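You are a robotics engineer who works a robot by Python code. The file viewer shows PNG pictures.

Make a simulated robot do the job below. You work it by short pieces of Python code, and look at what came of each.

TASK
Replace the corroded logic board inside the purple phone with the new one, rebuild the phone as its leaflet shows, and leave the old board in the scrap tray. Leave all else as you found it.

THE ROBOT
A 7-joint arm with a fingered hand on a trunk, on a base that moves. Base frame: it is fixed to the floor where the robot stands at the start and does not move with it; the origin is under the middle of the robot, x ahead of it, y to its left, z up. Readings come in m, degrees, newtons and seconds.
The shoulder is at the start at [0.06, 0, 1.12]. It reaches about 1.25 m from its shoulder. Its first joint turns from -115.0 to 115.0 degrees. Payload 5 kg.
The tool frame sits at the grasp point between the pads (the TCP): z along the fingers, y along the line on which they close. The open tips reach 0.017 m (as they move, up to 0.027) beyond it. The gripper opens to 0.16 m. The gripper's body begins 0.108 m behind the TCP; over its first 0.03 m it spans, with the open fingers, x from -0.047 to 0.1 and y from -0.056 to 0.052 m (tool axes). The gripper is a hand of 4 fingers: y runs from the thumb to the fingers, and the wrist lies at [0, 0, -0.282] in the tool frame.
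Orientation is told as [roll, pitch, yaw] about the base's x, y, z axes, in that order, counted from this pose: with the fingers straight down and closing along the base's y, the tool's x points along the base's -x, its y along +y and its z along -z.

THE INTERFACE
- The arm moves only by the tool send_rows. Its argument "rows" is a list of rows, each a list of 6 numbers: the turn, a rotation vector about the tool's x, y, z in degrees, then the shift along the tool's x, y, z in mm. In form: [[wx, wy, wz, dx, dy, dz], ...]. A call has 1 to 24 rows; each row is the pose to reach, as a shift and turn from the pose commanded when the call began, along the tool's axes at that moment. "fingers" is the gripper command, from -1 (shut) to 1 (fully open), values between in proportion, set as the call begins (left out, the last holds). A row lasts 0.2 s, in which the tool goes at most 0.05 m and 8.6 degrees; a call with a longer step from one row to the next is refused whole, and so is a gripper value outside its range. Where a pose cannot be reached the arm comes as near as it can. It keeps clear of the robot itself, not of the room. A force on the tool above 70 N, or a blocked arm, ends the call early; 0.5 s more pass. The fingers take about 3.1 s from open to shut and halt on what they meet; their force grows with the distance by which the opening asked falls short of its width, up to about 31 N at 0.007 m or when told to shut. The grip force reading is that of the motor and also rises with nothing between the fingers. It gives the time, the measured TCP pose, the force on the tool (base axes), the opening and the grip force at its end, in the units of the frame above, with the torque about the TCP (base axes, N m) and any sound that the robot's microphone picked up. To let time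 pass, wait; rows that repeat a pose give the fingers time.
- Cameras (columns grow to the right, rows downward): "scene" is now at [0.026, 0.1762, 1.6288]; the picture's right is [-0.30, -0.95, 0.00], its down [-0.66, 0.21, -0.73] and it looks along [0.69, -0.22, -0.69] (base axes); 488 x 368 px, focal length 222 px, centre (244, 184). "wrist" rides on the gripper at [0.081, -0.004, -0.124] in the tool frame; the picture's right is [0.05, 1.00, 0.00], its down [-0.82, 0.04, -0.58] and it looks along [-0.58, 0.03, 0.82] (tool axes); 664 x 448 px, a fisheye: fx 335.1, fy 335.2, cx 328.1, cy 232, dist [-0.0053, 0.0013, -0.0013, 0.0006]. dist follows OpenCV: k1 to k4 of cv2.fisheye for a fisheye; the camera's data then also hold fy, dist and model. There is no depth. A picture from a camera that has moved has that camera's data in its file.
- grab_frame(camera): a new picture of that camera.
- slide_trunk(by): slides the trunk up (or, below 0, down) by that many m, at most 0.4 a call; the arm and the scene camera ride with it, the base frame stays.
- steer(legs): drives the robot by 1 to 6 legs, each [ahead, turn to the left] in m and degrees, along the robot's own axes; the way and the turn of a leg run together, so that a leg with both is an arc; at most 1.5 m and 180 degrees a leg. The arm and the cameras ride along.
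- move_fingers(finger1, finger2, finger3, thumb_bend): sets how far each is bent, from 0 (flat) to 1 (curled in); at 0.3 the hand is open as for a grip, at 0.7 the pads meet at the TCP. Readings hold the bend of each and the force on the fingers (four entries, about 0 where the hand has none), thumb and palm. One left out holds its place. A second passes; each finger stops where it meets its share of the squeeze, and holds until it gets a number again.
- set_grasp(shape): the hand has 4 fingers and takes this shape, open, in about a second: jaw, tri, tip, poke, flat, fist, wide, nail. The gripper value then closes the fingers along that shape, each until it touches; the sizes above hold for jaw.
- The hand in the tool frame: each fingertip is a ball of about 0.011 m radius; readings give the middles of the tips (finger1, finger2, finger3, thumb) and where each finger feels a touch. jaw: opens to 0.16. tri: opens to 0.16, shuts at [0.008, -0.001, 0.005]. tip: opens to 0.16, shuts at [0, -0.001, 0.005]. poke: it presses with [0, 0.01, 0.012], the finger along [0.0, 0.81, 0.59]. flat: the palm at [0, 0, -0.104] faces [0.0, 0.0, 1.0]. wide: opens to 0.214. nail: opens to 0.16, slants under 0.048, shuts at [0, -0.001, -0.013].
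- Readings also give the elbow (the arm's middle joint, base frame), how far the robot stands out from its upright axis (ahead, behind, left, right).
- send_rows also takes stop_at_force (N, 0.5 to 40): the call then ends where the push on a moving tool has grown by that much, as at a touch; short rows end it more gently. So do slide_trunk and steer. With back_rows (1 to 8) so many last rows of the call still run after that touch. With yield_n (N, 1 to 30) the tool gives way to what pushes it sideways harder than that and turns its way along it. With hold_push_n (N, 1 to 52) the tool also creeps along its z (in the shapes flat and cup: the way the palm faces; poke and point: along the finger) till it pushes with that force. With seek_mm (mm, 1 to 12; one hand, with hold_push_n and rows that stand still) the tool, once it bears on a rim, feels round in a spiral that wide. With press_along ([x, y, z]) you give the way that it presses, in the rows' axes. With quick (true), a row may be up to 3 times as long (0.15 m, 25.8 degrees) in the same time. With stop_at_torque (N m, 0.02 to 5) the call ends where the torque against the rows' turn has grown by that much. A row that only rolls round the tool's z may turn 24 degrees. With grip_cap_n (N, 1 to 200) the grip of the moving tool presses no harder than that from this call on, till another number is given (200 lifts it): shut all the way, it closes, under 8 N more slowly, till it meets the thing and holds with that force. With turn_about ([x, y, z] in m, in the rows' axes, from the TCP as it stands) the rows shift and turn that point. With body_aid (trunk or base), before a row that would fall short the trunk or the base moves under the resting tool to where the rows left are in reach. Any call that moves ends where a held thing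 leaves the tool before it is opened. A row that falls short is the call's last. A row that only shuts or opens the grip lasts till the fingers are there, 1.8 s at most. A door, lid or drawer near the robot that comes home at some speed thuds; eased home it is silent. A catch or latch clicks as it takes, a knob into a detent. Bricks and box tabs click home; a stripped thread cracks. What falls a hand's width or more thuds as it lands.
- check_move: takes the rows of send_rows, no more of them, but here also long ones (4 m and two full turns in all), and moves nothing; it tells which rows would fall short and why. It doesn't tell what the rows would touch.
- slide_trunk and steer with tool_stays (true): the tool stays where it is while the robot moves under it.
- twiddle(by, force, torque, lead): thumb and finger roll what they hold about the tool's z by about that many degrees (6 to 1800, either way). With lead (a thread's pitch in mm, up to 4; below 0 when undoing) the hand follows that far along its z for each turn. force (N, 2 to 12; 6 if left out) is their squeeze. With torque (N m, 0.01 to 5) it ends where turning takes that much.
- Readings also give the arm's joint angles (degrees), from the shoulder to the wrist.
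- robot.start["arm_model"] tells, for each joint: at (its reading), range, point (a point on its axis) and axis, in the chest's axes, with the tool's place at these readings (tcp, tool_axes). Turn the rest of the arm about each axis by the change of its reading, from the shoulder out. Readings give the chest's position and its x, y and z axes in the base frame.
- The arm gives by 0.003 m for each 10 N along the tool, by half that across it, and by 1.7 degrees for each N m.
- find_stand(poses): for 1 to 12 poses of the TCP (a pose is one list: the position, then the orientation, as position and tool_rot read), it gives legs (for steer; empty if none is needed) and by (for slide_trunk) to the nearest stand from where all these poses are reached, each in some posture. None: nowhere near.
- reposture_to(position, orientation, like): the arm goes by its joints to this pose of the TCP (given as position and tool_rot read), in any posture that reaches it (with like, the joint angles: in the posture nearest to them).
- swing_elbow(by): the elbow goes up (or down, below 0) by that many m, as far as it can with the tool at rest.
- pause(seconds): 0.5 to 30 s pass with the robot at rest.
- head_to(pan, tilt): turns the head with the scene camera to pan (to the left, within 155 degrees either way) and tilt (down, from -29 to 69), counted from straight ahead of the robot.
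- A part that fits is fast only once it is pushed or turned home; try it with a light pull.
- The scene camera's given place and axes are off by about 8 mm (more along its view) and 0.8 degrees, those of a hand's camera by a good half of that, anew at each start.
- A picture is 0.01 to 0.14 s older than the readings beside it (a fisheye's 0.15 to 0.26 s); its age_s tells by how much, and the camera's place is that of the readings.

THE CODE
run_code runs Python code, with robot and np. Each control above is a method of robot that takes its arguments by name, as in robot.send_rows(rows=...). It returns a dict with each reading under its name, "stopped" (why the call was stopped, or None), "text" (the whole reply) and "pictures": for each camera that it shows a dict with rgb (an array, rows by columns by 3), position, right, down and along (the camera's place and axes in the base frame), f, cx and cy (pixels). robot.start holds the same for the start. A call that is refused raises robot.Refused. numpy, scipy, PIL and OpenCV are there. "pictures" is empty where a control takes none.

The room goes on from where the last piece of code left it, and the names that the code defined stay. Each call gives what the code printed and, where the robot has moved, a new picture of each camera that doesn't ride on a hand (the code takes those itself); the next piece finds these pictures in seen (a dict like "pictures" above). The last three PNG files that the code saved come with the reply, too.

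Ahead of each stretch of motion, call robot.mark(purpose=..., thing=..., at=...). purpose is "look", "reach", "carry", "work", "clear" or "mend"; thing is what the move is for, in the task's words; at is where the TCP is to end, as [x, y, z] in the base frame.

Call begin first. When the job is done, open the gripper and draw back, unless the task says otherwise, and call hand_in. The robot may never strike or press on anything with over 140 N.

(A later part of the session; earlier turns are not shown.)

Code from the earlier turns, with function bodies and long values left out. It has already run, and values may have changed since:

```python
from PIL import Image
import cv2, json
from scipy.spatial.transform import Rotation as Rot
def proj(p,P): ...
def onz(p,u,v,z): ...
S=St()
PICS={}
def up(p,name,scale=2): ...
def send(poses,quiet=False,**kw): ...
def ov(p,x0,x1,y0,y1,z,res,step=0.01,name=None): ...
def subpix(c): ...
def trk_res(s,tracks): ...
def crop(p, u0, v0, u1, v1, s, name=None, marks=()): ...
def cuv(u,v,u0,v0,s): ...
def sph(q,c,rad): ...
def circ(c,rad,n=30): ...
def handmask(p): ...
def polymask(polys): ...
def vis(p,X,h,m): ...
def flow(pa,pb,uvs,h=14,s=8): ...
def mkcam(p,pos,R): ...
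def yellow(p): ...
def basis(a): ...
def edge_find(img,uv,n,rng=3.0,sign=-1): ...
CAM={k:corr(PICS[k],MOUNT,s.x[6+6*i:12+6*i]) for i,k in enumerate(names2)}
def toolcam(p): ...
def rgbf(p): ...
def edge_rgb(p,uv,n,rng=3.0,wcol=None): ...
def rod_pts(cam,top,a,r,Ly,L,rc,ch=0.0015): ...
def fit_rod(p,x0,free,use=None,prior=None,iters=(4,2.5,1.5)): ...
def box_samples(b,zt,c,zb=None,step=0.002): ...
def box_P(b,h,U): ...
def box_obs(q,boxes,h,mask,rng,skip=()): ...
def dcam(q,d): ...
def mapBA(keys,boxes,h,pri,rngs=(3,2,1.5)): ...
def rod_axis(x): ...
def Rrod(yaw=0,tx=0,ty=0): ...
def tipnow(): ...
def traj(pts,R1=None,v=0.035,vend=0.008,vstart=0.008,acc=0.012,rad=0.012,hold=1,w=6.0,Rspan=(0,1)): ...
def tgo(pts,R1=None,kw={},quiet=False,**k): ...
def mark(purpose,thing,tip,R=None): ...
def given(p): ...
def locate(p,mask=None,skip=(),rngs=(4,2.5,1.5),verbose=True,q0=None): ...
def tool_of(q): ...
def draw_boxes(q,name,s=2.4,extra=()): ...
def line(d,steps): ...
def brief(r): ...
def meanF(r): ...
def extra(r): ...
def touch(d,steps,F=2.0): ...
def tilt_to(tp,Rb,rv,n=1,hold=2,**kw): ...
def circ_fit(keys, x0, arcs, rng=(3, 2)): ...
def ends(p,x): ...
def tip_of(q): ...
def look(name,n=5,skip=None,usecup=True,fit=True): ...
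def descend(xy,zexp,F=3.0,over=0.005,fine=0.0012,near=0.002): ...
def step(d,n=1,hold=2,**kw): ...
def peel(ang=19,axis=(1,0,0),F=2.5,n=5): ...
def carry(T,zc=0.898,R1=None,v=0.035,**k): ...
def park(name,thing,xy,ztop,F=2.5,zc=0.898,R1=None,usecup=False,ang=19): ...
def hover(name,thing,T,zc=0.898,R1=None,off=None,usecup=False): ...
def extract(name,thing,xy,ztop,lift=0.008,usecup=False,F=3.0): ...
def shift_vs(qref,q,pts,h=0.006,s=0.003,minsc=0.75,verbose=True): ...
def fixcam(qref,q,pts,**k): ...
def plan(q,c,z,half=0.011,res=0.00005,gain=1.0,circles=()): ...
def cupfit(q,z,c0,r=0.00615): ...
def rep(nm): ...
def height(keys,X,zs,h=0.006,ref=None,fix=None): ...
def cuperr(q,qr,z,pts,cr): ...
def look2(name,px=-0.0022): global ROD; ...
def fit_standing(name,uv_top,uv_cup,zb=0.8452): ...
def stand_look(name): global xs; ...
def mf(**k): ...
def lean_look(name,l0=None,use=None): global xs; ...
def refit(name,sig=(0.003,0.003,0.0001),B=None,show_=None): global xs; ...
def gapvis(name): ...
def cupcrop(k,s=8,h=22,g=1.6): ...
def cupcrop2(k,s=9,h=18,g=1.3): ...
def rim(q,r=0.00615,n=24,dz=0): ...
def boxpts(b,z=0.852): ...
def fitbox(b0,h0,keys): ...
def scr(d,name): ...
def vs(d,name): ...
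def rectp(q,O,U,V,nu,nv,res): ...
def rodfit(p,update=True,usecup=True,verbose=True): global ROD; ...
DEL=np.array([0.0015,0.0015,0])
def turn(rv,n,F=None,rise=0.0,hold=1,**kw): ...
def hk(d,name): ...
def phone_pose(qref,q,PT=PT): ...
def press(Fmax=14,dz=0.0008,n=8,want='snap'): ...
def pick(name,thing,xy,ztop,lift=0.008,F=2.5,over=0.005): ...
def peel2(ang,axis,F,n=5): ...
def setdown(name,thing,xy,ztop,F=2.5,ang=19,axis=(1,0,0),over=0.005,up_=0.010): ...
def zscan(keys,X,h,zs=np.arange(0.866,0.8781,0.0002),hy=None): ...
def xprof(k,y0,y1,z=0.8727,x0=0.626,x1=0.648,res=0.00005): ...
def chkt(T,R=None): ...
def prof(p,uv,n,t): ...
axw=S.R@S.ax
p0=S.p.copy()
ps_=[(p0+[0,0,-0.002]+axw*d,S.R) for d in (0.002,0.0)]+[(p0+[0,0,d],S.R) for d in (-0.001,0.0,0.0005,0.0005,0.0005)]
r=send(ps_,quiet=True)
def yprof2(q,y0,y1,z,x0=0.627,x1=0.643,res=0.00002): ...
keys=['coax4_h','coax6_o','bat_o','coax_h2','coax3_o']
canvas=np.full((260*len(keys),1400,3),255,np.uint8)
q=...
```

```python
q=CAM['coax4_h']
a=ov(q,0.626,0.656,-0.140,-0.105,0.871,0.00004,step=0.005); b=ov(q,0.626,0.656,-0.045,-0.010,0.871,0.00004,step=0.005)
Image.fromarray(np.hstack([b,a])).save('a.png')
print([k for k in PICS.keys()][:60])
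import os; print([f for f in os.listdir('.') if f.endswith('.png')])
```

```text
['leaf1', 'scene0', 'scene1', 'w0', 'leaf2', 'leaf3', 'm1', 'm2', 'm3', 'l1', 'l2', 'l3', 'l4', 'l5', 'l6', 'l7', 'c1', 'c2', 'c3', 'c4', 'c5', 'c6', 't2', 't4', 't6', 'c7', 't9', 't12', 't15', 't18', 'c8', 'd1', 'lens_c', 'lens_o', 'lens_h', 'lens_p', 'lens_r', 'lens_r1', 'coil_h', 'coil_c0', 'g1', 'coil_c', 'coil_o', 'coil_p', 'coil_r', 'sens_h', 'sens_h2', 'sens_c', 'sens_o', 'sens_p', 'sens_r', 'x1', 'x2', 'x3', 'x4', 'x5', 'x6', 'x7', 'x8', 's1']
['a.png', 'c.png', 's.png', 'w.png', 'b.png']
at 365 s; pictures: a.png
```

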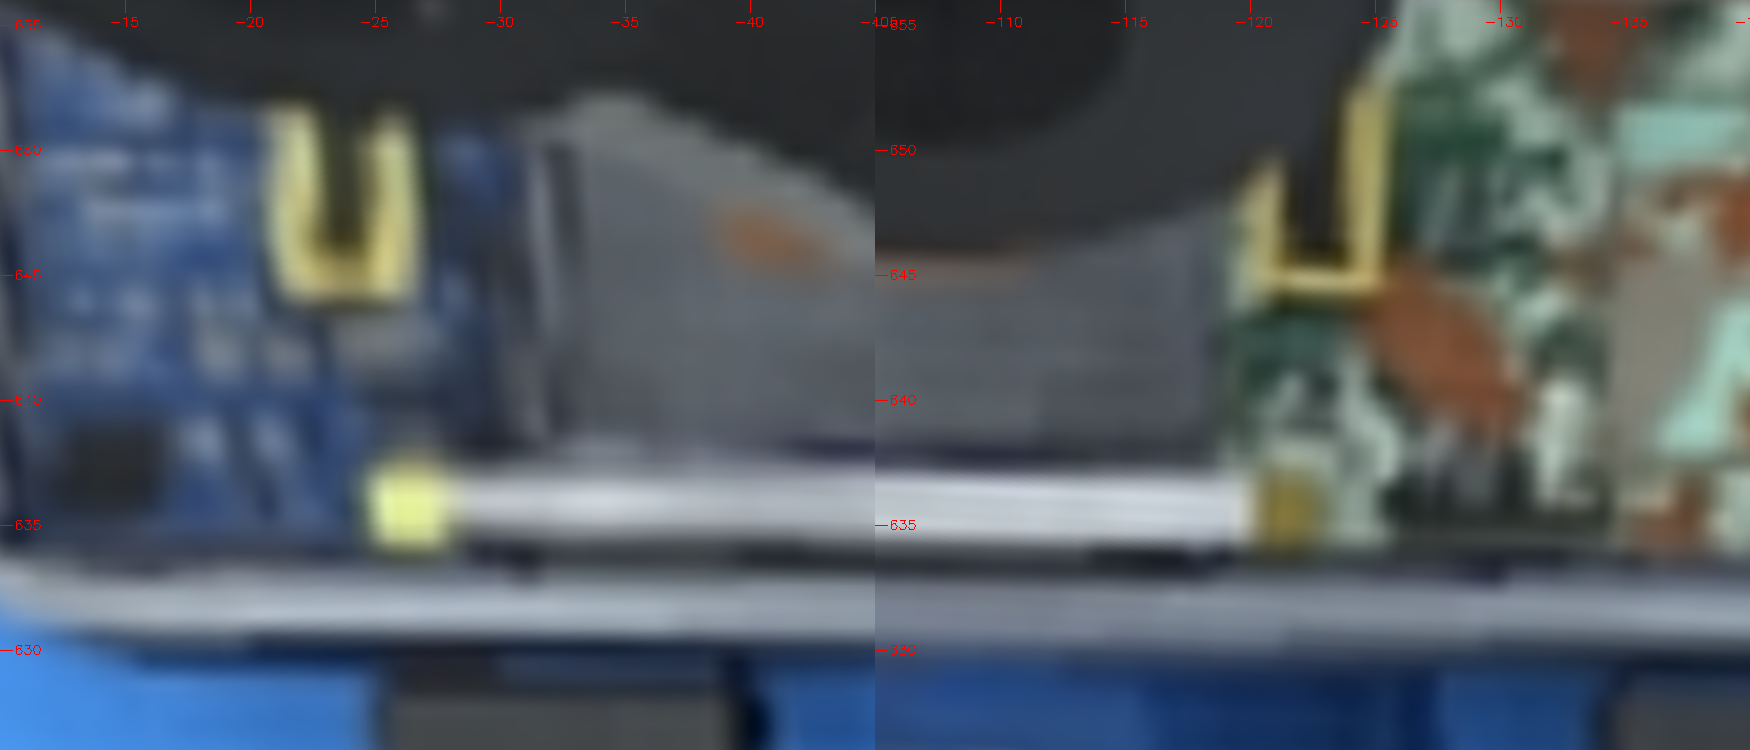

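```python
for k in ['leaf1','leaf2','leaf3','l1','l2','l3','l4','l5','l6','l7']:
    p=PICS[k]; print(k,p['rgb'].shape,np.round(p['position'],3),np.round(p['along'],2))
up(PICS['leaf3'],'a.png',2.5); up(PICS['leaf2'],'b.png',2.5)
```

```text
leaf1 (448, 664, 3) [0.608 0.697 1.072] [ 0.89  0.03 -0.45]
leaf2 (448, 664, 3) [0.654 0.742 1.082] [ 0.89  0.03 -0.46]
leaf3 (448, 664, 3) [0.711 0.567 1.103] [ 0.88  0.03 -0.48]
l1 (448, 664, 3) [ 0.665 -0.352  1.044] [ 0.58  0.03 -0.82]
l2 (448, 664, 3) [ 0.666 -0.35   1.005] [ 0.57  0.03 -0.82]
l3 (448, 664, 3) [ 0.667 -0.352  1.005] [ 0.58  0.03 -0.82]
l4 (448, 664, 3) [ 0.663 -0.35   1.006] [ 0.58  0.03 -0.82]
l5 (448, 664, 3) [ 0.663 -0.35   1.006] [ 0.58  0.03 -0.82]
l6 (448, 664, 3) [ 0.662 -0.352  1.048] [ 0.58  0.03 -0.82]
l7 (448, 664, 3) [ 0.662 -0.352  1.048] [ 0.58  0.03 -0.82]
at 365 s; pictures: a.png, b.png
```

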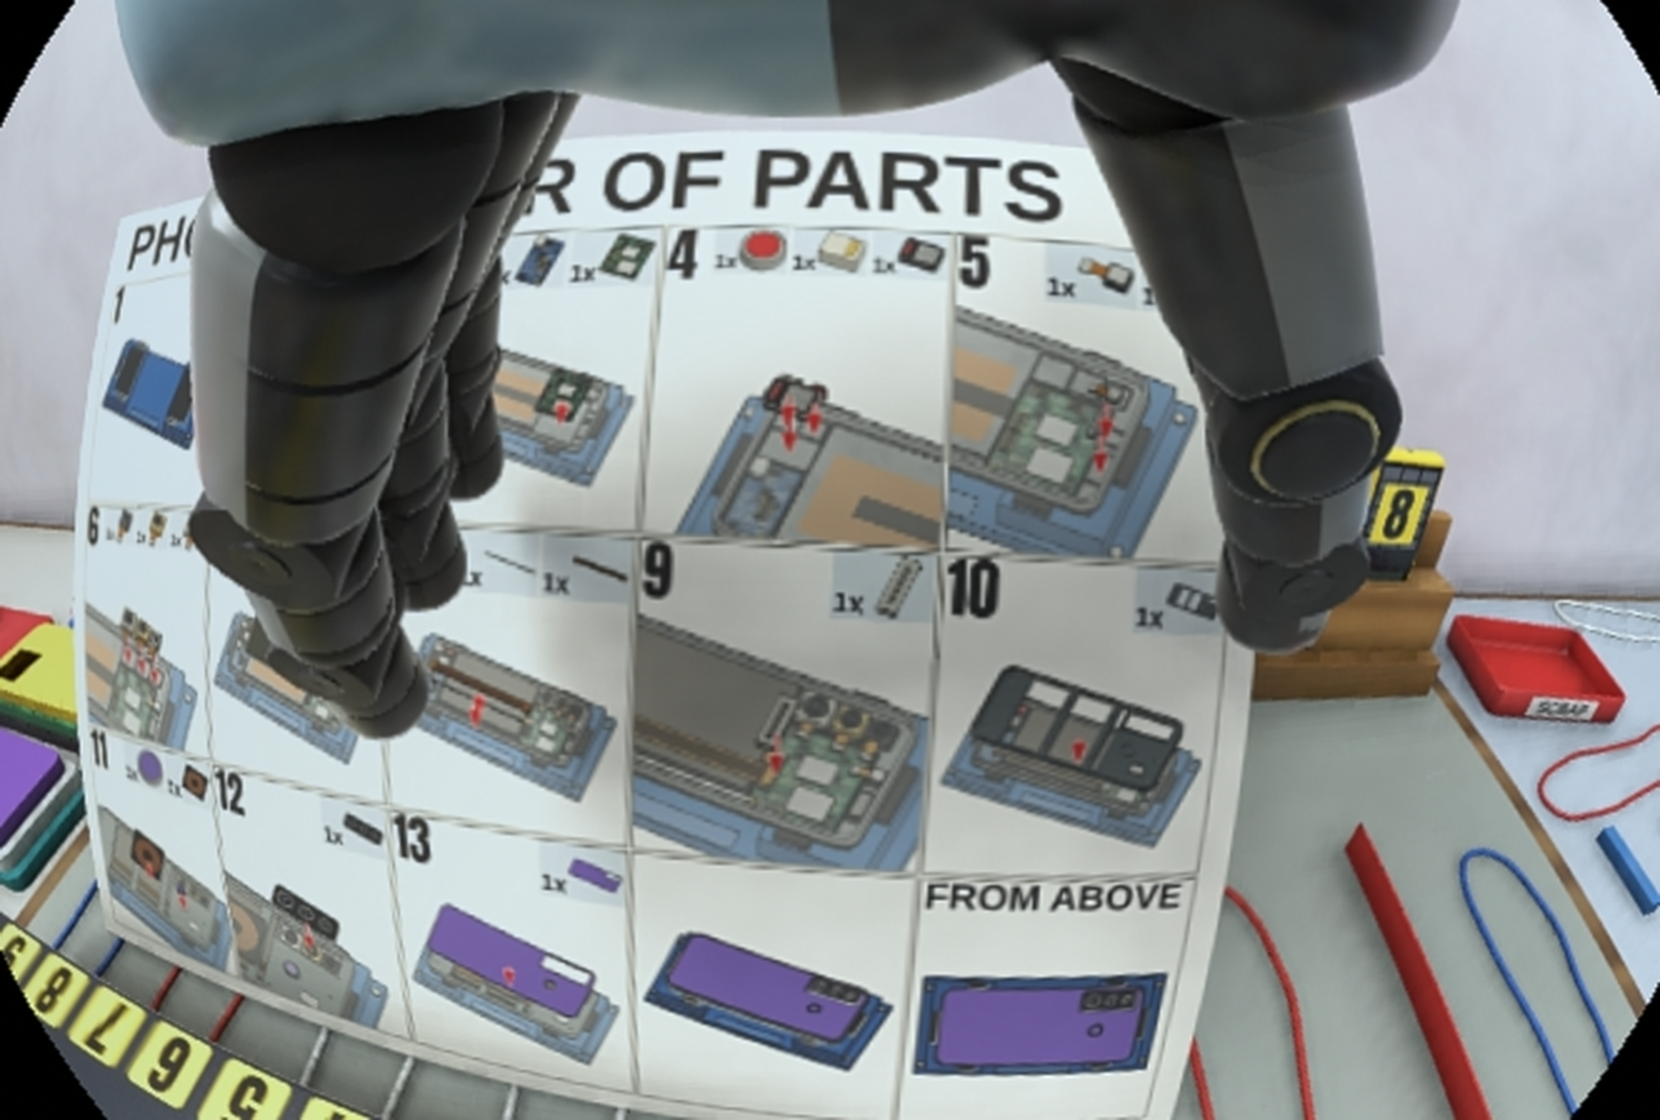

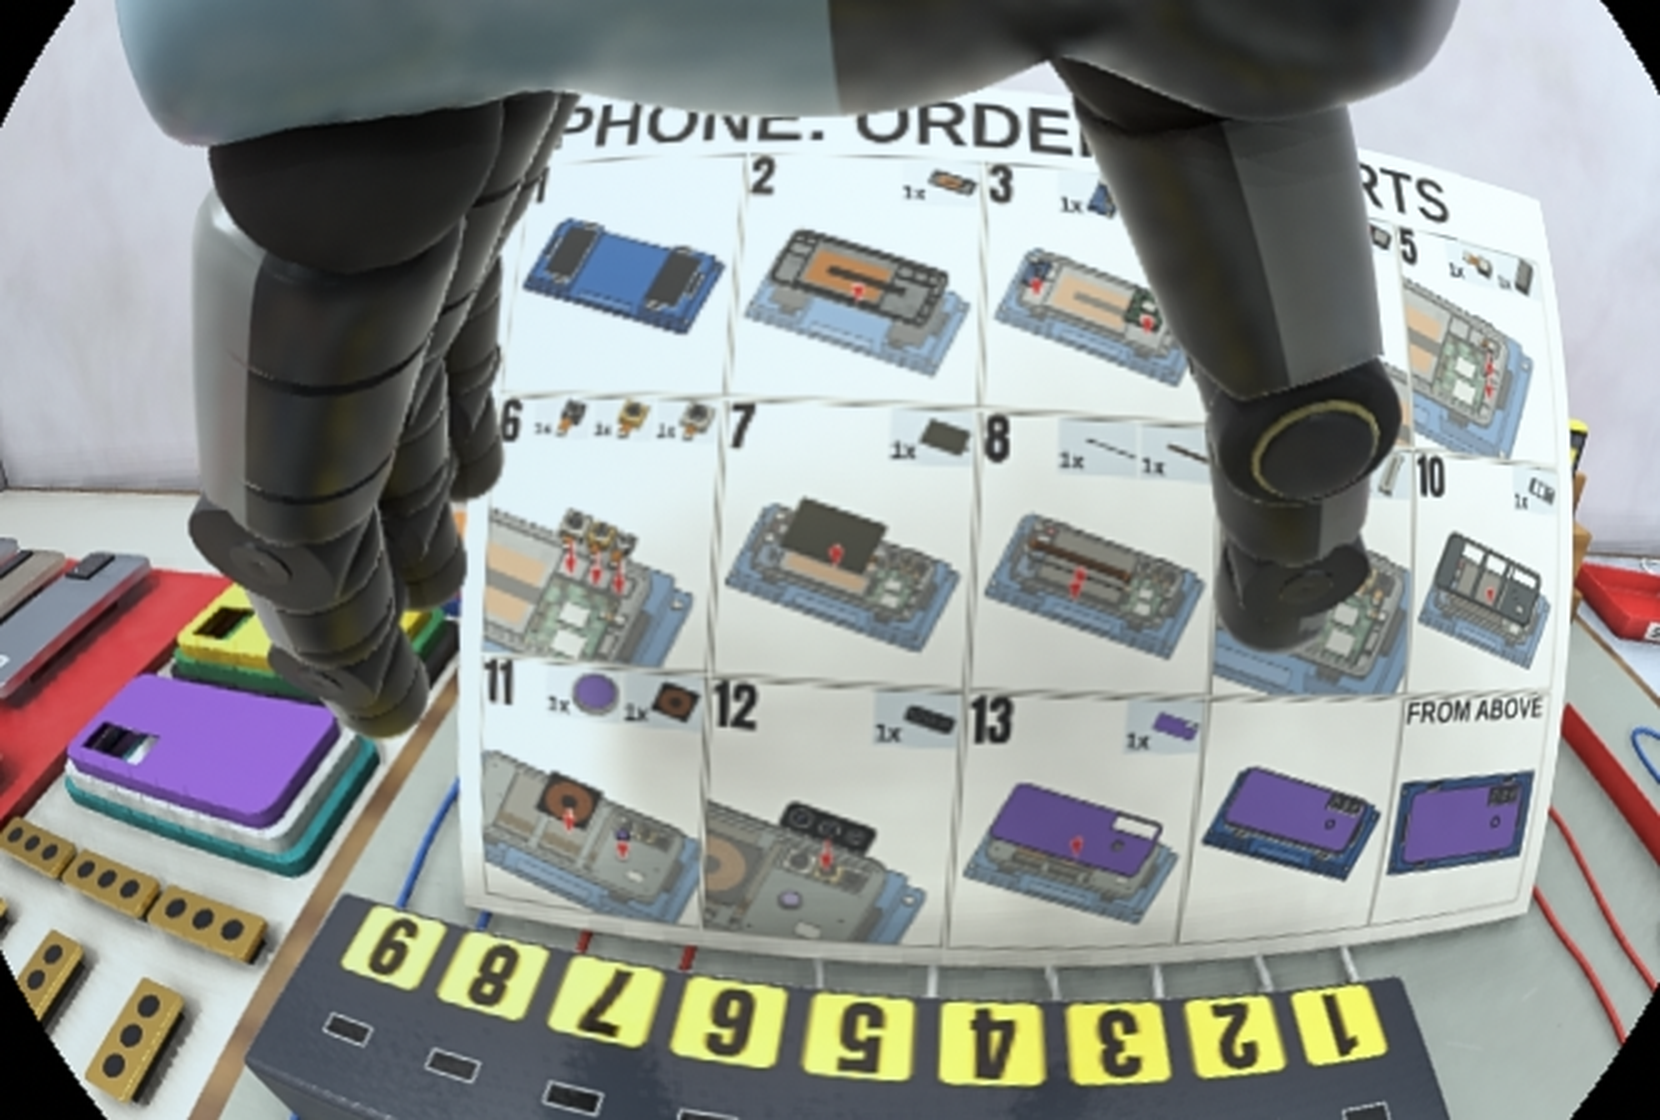

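```python
q=hover('cam1_h','big rear camera',[0.6905,-0.1268,0.8835],zc=0.8835,R1=Rrod(),off=(-0.0005,-0.0025,0.0017))
up(q,'a.png',2)
a=ov(CAM['e1'],0.655,0.705,-0.172,-0.115,0.8742,0.00006,step=0.005); b=ov(q,0.655,0.705,-0.172,-0.115,0.8742,0.00006,step=0.005)
Image.fromarray(np.hstack([a,b])).save('b.png')
```

```text
rod tip [ 3.75 -1.73 33.79] pitch 5.14 roll -6.49 med 0.09 pinch x 1.16
loc n 198 med 0.188 d [-1.94 -1.04  1.81] [ 0.04 -0.1   0.27]
cam1_h tip [ 688.01 -124.48  884.47] lean [0.03 0.65] off [-2.99 -0.4   2.63] ['touch: [-, [0.0002, 0.0061, 0.0054], -, [-0.0005, -0.006, 0.0032]]']
at 366 s; pictures: scene, a.png, b.png
```

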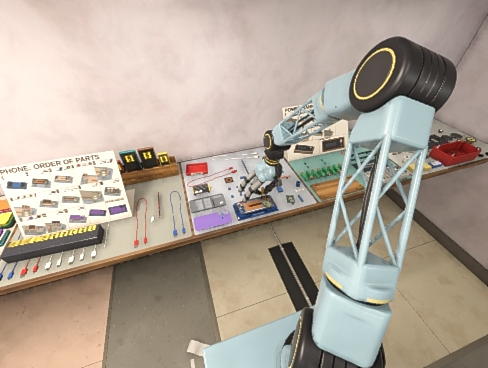

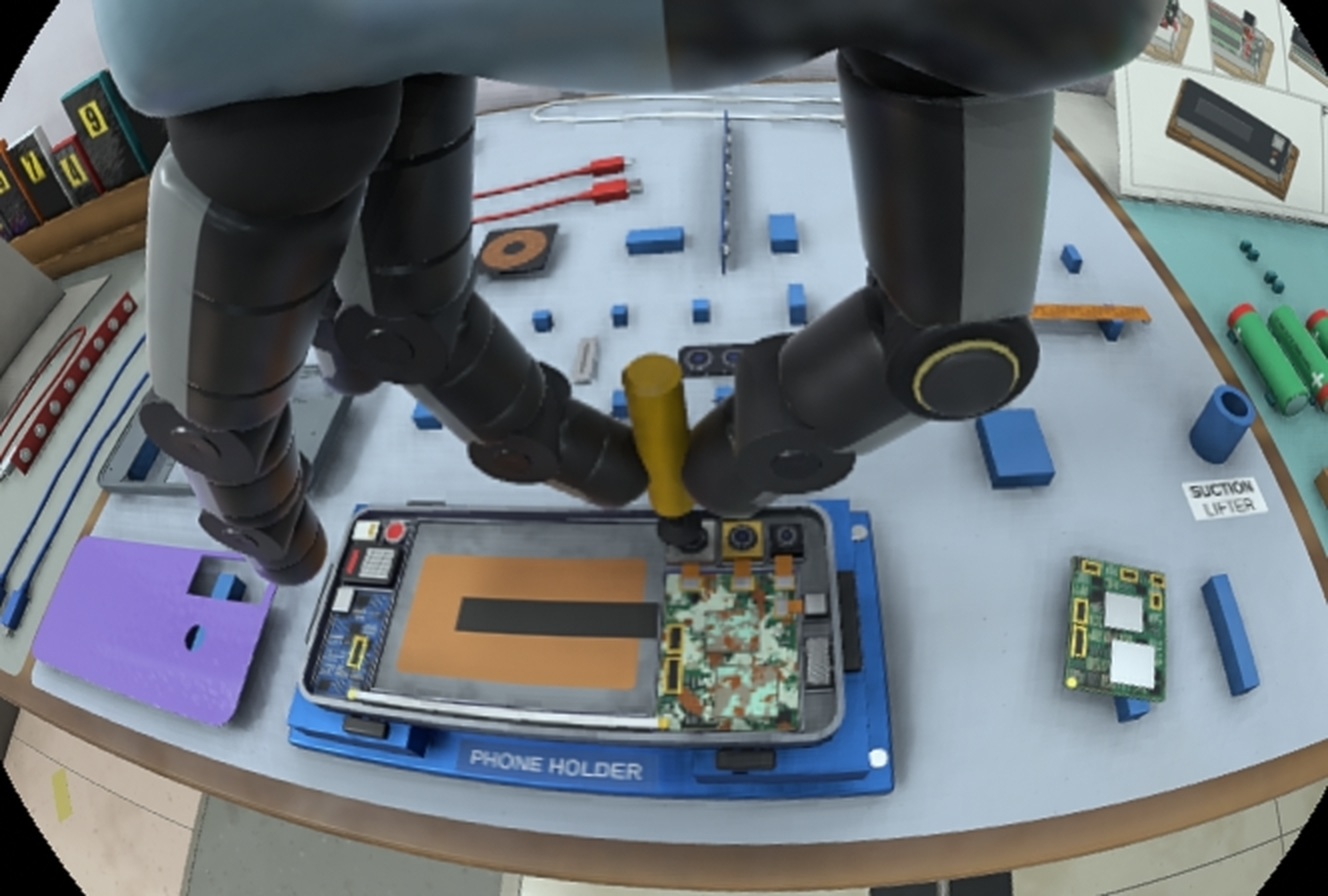

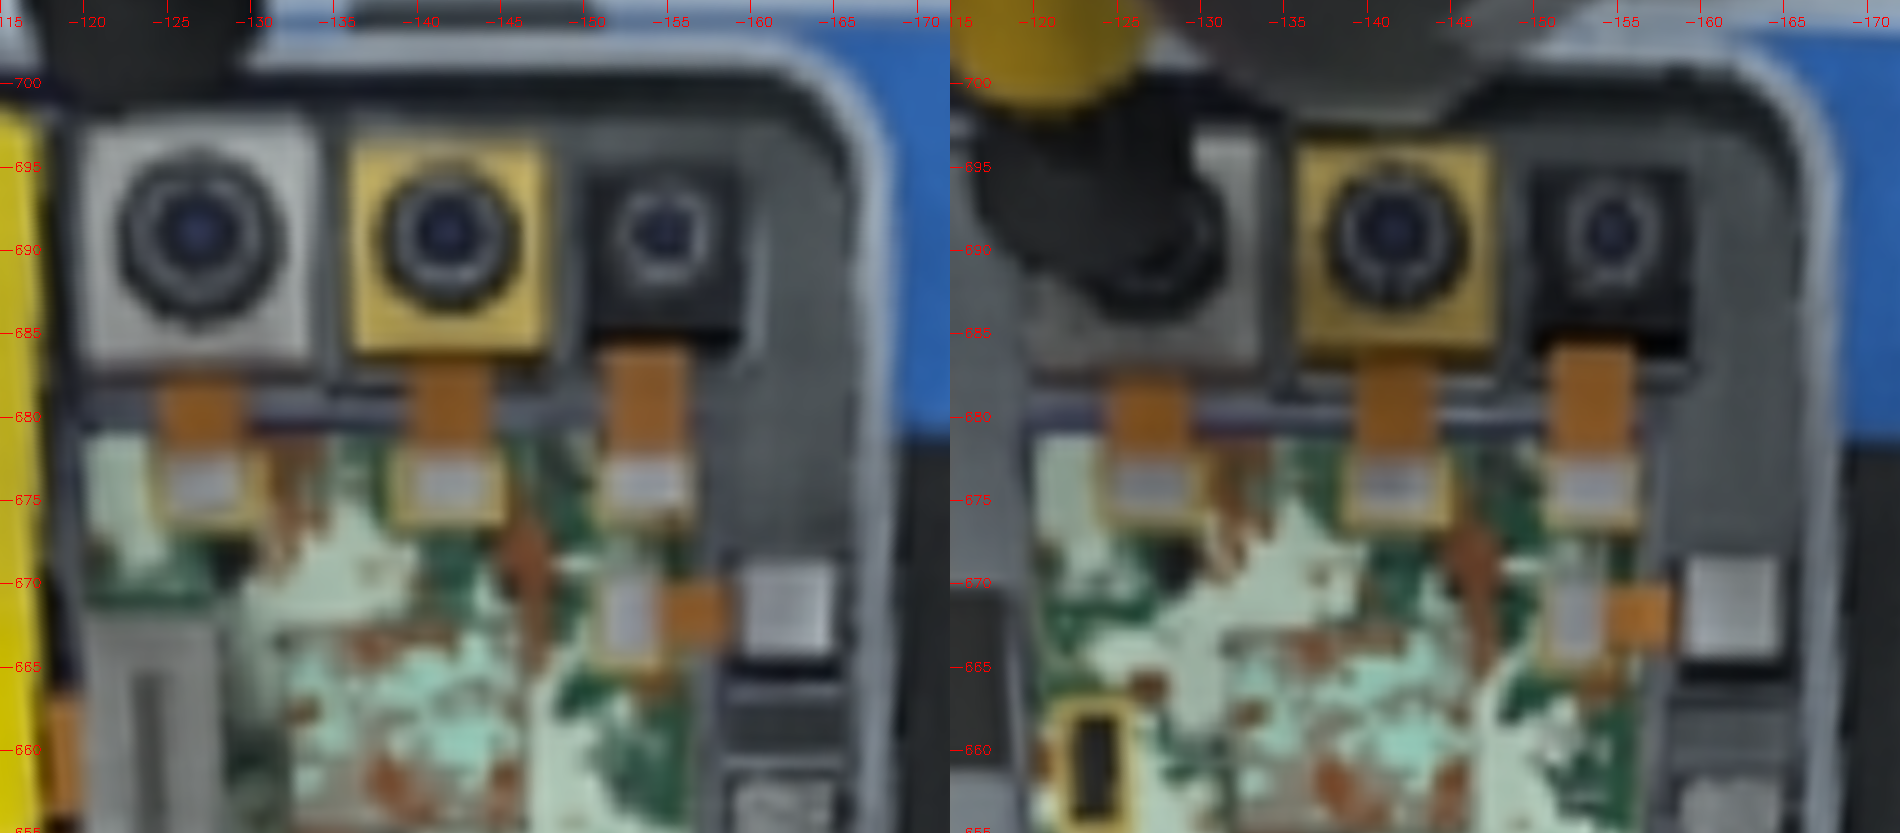

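```python
S.off=np.array([-0.0018,-0.0014,0.002])
r=pick('cam1','big rear camera',(0.6908,-0.1268),0.8745,lift=0.009,F=2.5)
up(CAM['cam1_o'],'b.png',2)
```

```text
descend: stopped in row 6:  of 8 tip [ 692.6 -125.4  871.9] F [0.1, 0.5, 0.7] 31.2 []
rod tip [ 3.76 -1.61 33.77] pitch 5.16 roll -6.42 med 0.18 pinch x 1.17
loc n 208 med 0.157 d [-0.91 -1.58  0.1 ] [-0.07 -0.16  0.17]
cam1_c tip [ 690.95 -126.9   873.99] lean [0.17 0.59] off [-1.63 -1.62  2.02] ['touch: [-, [-0.0007, 0.0062, 0.0055], -, [-0.0001, -0.0058, 0.0028]]']
lift F [-0.4 -0.1 -0.1] ['heard: pop']
rod tip [ 3.75 -1.64 33.82] pitch 5.17 roll -6.21 med 0.16 pinch x 1.15
loc n 203 med 0.179 d [-0.69 -0.64  0.68] [-0.02 -0.16  0.22]
cam1_o tip [ 691.   -125.62  882.82] lean [0.16 0.78] off [-1.6 -0.3  1.9] ['touch: [-, [0.0007, 0.0058, 0.0048], -, [0.0, -0.0055, 0.0044]]']
at 370 s; pictures: scene, a.png, b.png
```

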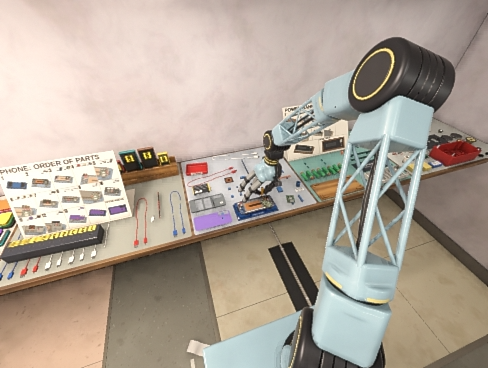

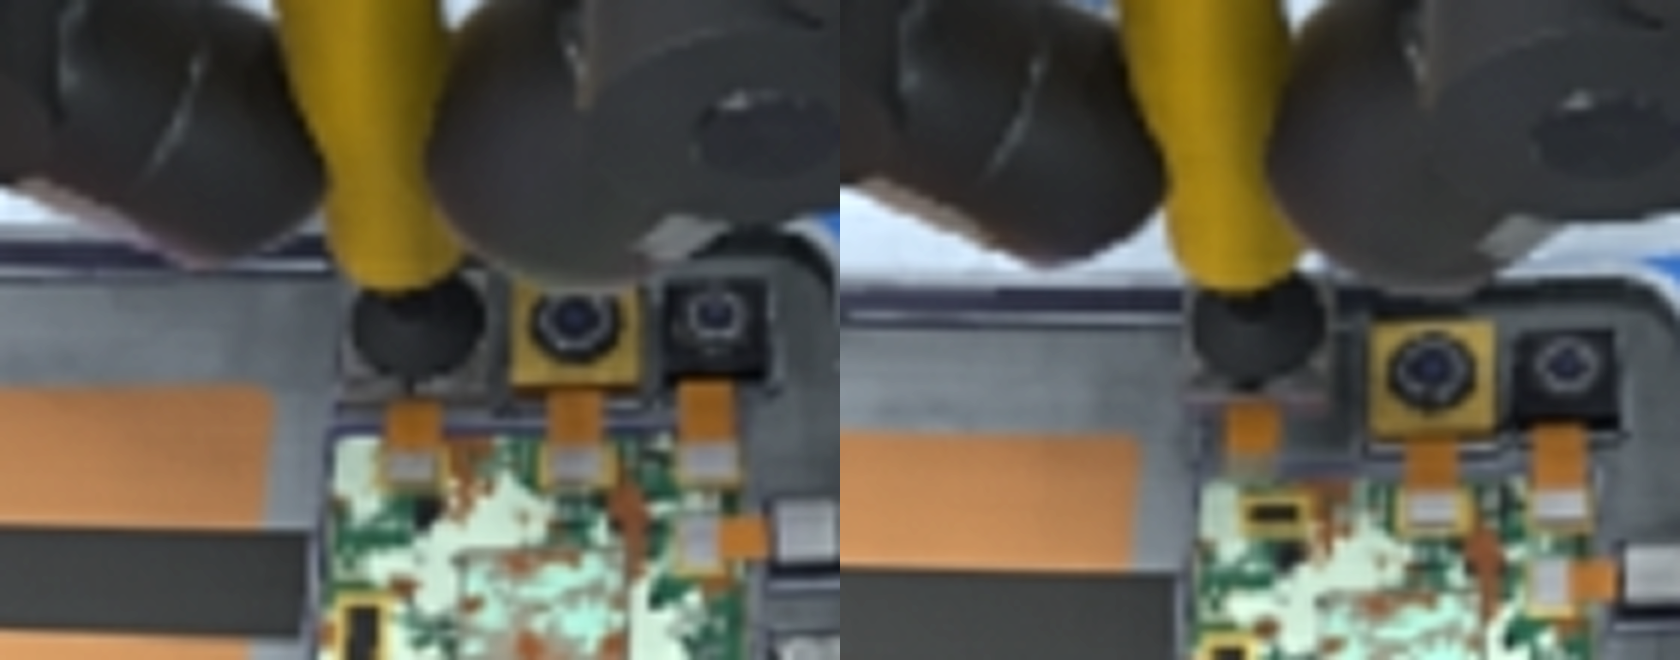

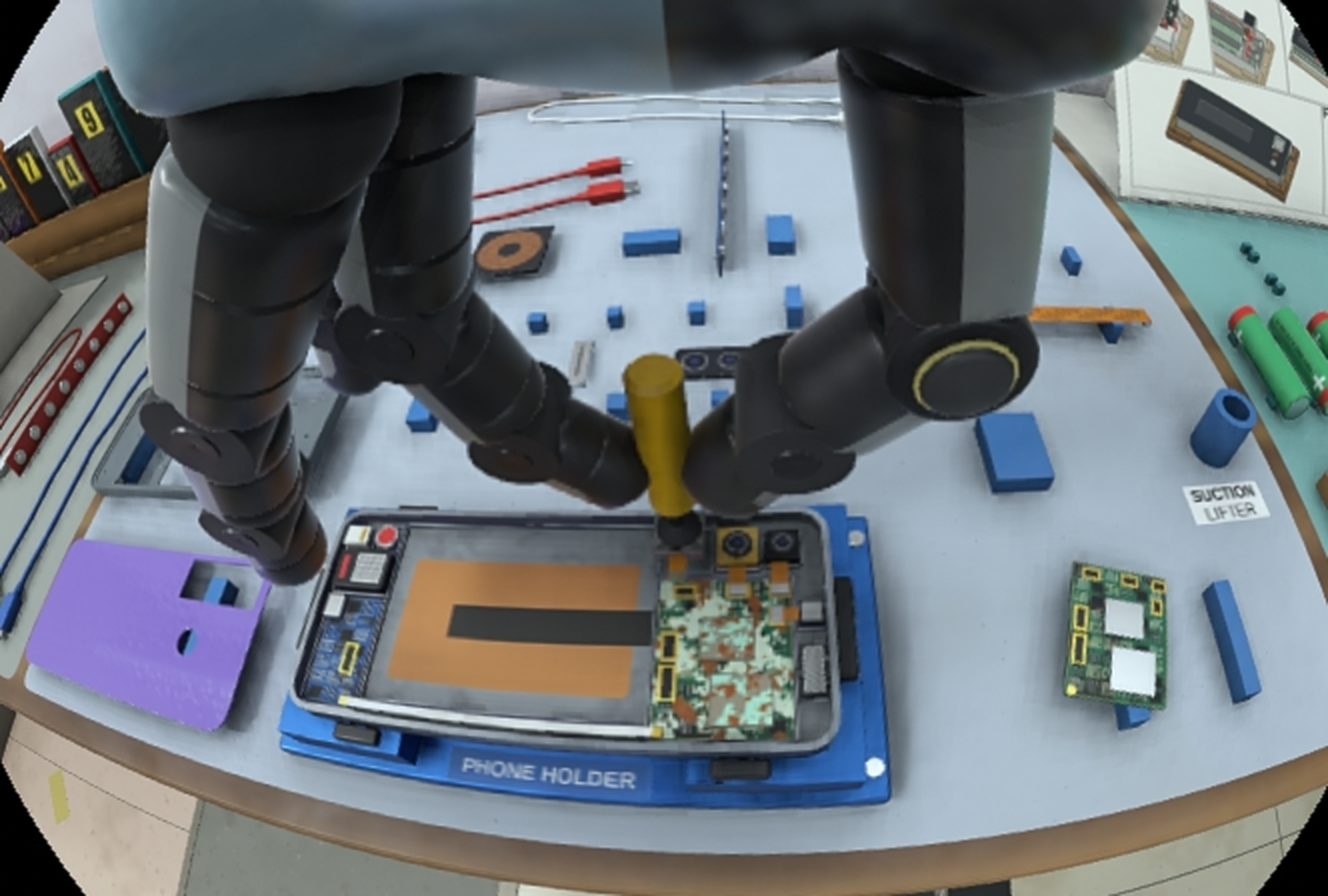

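```python
a=ov(CAM['coax4_h'],0.70,0.90,-0.30,0.0,0.8435,0.00025); Image.fromarray(a).save('a.png')
a=ov(CAM['flex_ph'],0.70,0.90,-0.36,-0.06,0.8435,0.00025); Image.fromarray(a).save('b.png')
for nm in ['BOX','boxes','B','MAP','RESTS']:
    if nm in globals(): print(nm,type(globals()[nm]),np.round(np.array(globals()[nm])*1000,1) if not isinstance(globals()[nm],dict) else '')
print(DEL)
```

```text
boxes <class 'numpy.ndarray'> [[ 888.8 -165.4   25.3   13.6]
 [ 888.3  -24.1   25.3   25.5]
 [ 888.2  -97.6   11.5   29.4]
 [ 827.7 -167.3   18.1    7. ]
 [ 826.8   -6.1   10.6   12.6]
 [ 826.7  -47.7    5.7    7.2]
 [ 826.7  -85.3    6.5    5.6]
 [ 826.4 -123.5    7.     7.3]
 [ 770.5   -5.9   12.2   11.6]
 [ 770.5  -49.6   10.     9.7]
 [ 770.9 -175.     8.2    5.7]
 [ 770.4  -93.4    8.1    7.5]
 [ 771.1 -134.3    5.9    7.3]
 [ 864.6  165.9   55.     9.9]
 [ 864.7   96.2   55.3    9.8]
 [ 760.4  184.2   52.8   10.4]
 [ 752.5   56.8   37.6    9.9]
 [ 654.3  166.6   55.6    9.9]
 [ 654.2   67.1   55.4    9.9]
 [ 969.2 -301.7   31.5   23.7]
 [ 865.4 -321.3   14.2    6.1]
 [ 865.4 -261.7   13.5    6. ]
 [ 813.9 -262.9   14.5    9.4]
 [ 813.6 -321.    16.1    6.6]
 [ 740.9 -246.2   31.6   23.6]
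 [ 653.5 -315.4   43.3    7.9]]
B <class 'numpy.ndarray'> [ 0.7  1.6 27.4]
[0.0015 0.0015 0.    ]
at 370 s; pictures: a.png, b.png
```

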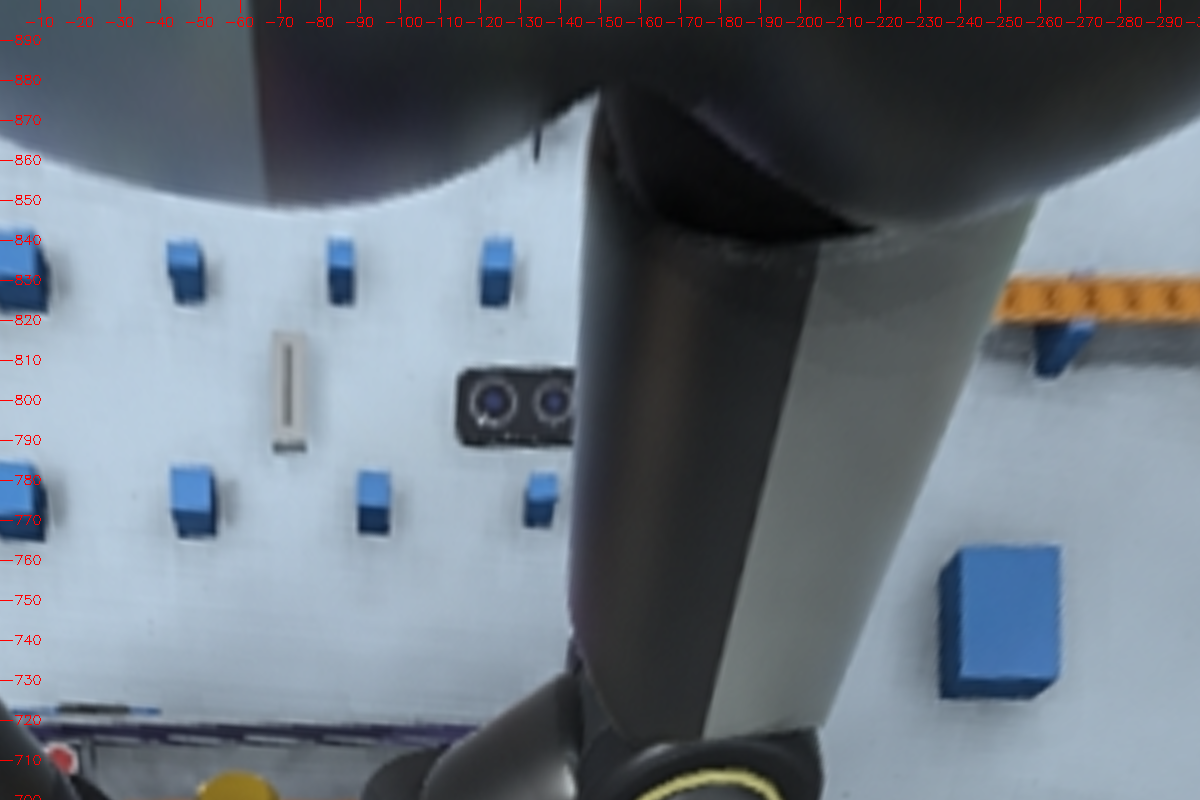

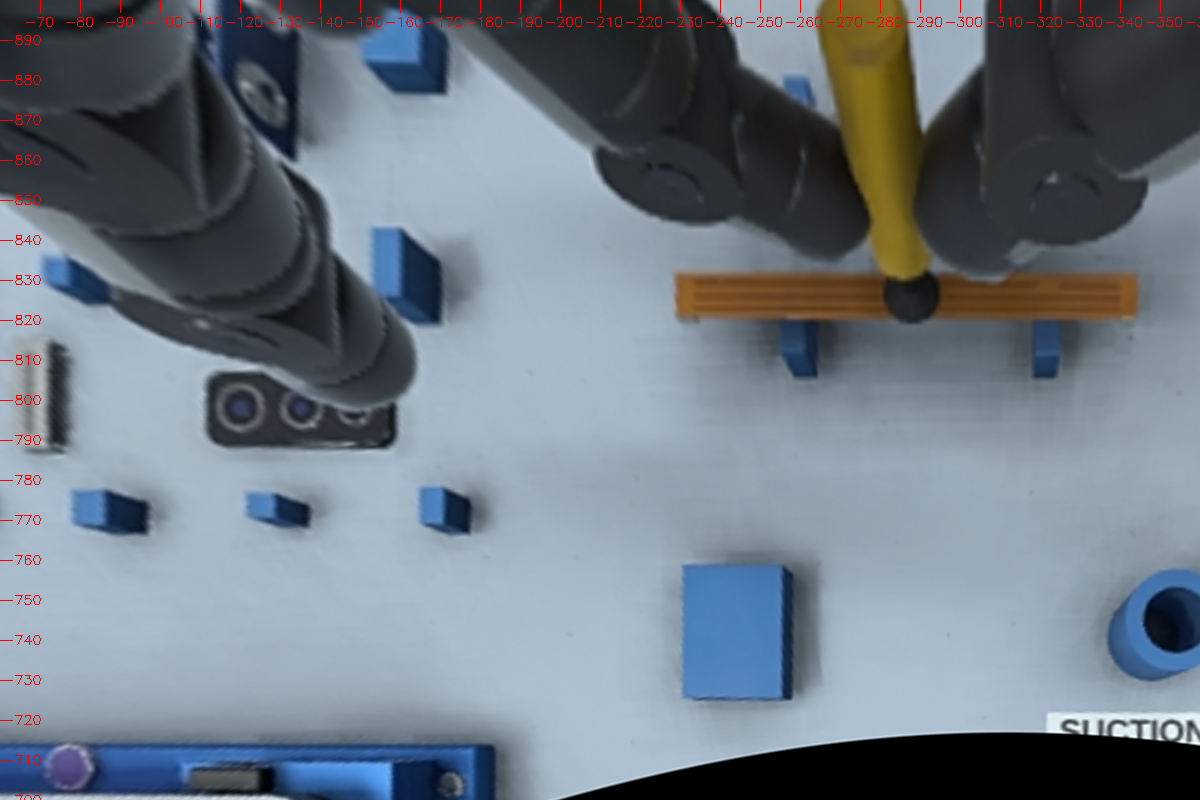

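```python
def peel3(ang,axis,F,h=0.003,dd=0.0061,n=5,hold=1):
    pv=S.tip-DEL; tp=S.p+S.R@pv; Rb=S.R.copy(); ax=np.array(axis,float); d=np.cross(ax,[0,0,1.]); piv=tp+d*dd-[0,0,h]; ps_=[]
    for f in np.arange(1,n+1)/n:
        Q=Rot.from_rotvec(ax*np.radians(ang*f)).as_matrix(); R=Q@Rb; ps_.append((piv+Q@(tp-piv)-R@pv,R))
    r=send(ps_+[ps_[-1]]*hold,quiet=True,hold_push_n=F)
    z=S.R[:,2]; S.p=ps_[-1][0]+z*((S.p-ps_[-1][0])@z)
    print('peel: tip',np.round(tipnow()*1000,1),'F',r['force'],'Tq',r['ft_torque'],'grip',r['finger_force'],extra(r)); return r
R1=Rrod(0,0,-15); S.off=np.array([-0.0025,-0.0015,0.0025])
T=np.array([0.790,-0.197,0.857])
mark('carry','big rear camera',[0.790,-0.197,0.851],R1)
r=carry(T,0.888,R1,hold=1); print(r['force'],extra(r))
r=descend(T[:2],0.851,F=2.0)
q=look('cam1_p',usecup=False); up(q,'a.png',2); crop(q,270,210,410,320,6,name='b.png');
```

```text
[0.2, -0.1, -0.6] []
descend: stopped in row 7:  of 8 tip [ 792.5 -195.5  848.8] F [0.8, 1.1, 0.3] 31.0 []
rod tip [ 3.8  -1.76 33.78] pitch 5.52 roll -6.35 med 0.10 pinch x 1.03
loc n 150 med 0.175 d [-0.61 -1.08  0.9 ] [-0.03 -0.16  0.07]
cam1_p tip [ 791.84 -196.25  850.4 ] lean [14.48  0.11] off [-0.6  -0.63  1.62] ['touch: [-, [-0.0002, 0.0065, 0.005], -, [-0.0003, -0.0061, 0.0039]]']
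at 374 s; pictures: scene, a.png, b.png
```

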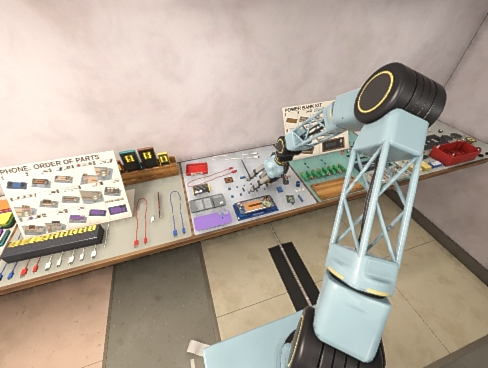

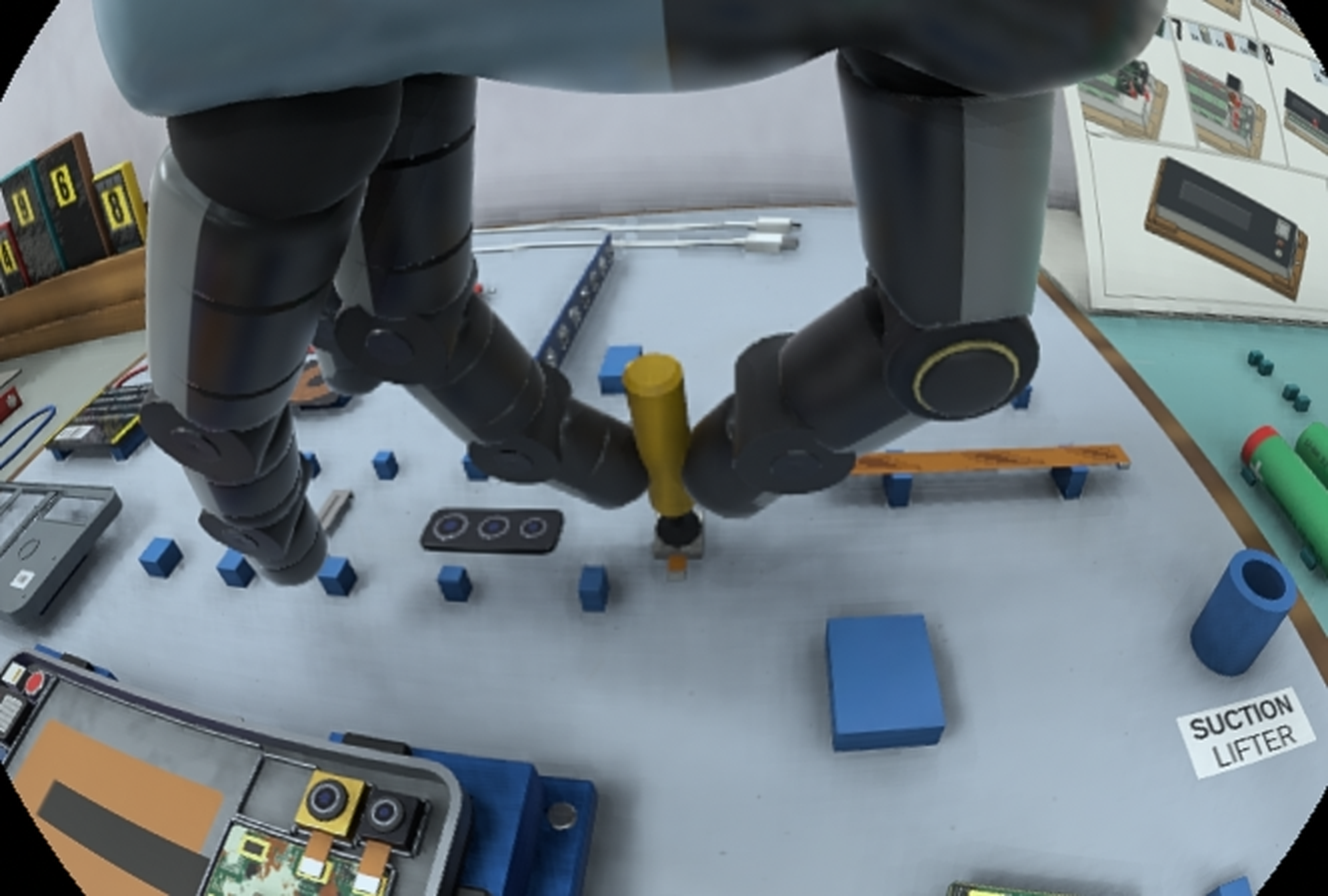

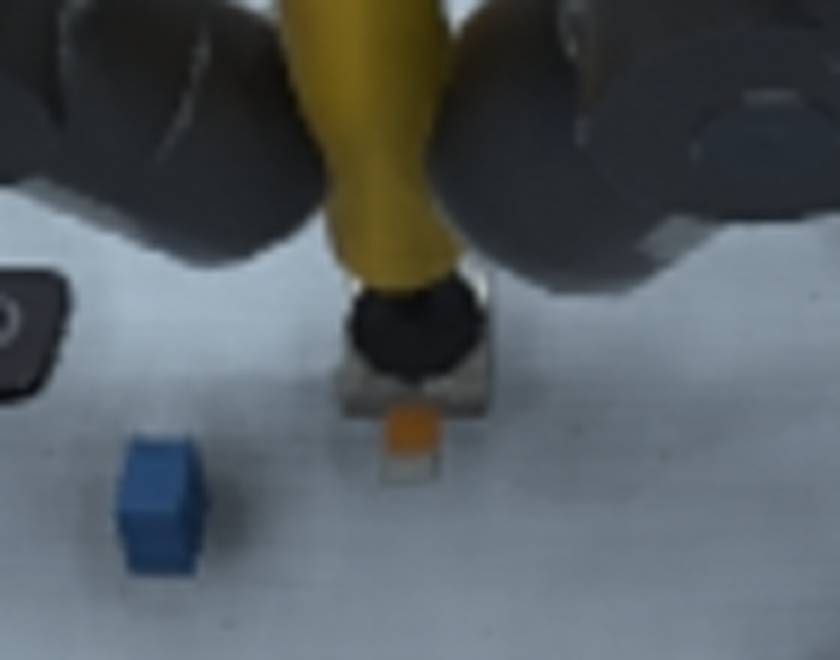

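```python
mark('clear','big rear camera',[0.788,-0.197,0.862])
peel3(18,(0,-1,0),7.0,h=0.003,dd=0.010)
q=look('cam1_q',usecup=False); a=crop(q,270,210,410,320,6)
step([0,0,0.010],3,2)
q=look('cam1_r',usecup=False); b=crop(q,270,210,410,320,6)
Image.fromarray(np.clip(np.hstack([a,b])*1.3,0,255).astype(np.uint8)).save('a.png')
```

```text
peel: tip [ 794.5 -195.   847.1] F [-0.3, 0.3, 2.9] Tq [-0.01, 0.0, 0.03] grip 31.0 []
rod tip [ 2.35 -1.64 33.79] pitch 2.99 roll -5.98 med 0.12 pinch x 0.85
loc n 160 med 0.173 d [0.51 0.89 2.16] [ 0.05 -0.11  0.09]
cam1_q tip [ 794.14 -194.9   849.75] lean [32.99  0.38] off [-1.5   0.04  1.74] ['touch: [-, [-0.0004, 0.0061, 0.0048], -, [-0.0003, -0.0059, 0.0043]]']
tip [ 795.6 -194.9  858. ] F [ 0.2   0.19 -0.87] Tq [0.0, 0.0, -0.01] grip 31.3 []
rod tip [ 3.7  -1.39 33.78] pitch 5.28 roll -5.46 med 0.20 pinch x 1.04
loc n 184 med 0.187 d [-0.41  0.23  2.38] [-0.02 -0.22  0.05]
cam1_r tip [ 794.15 -194.93  857.28] lean [31.11  0.91] off [-0.4  -0.26  0.08] ['touch: [-, [-0.0005, 0.006, 0.0045], -, [-0.0005, -0.0057, 0.0039]]']
at 376 s; pictures: scene, a.png
```

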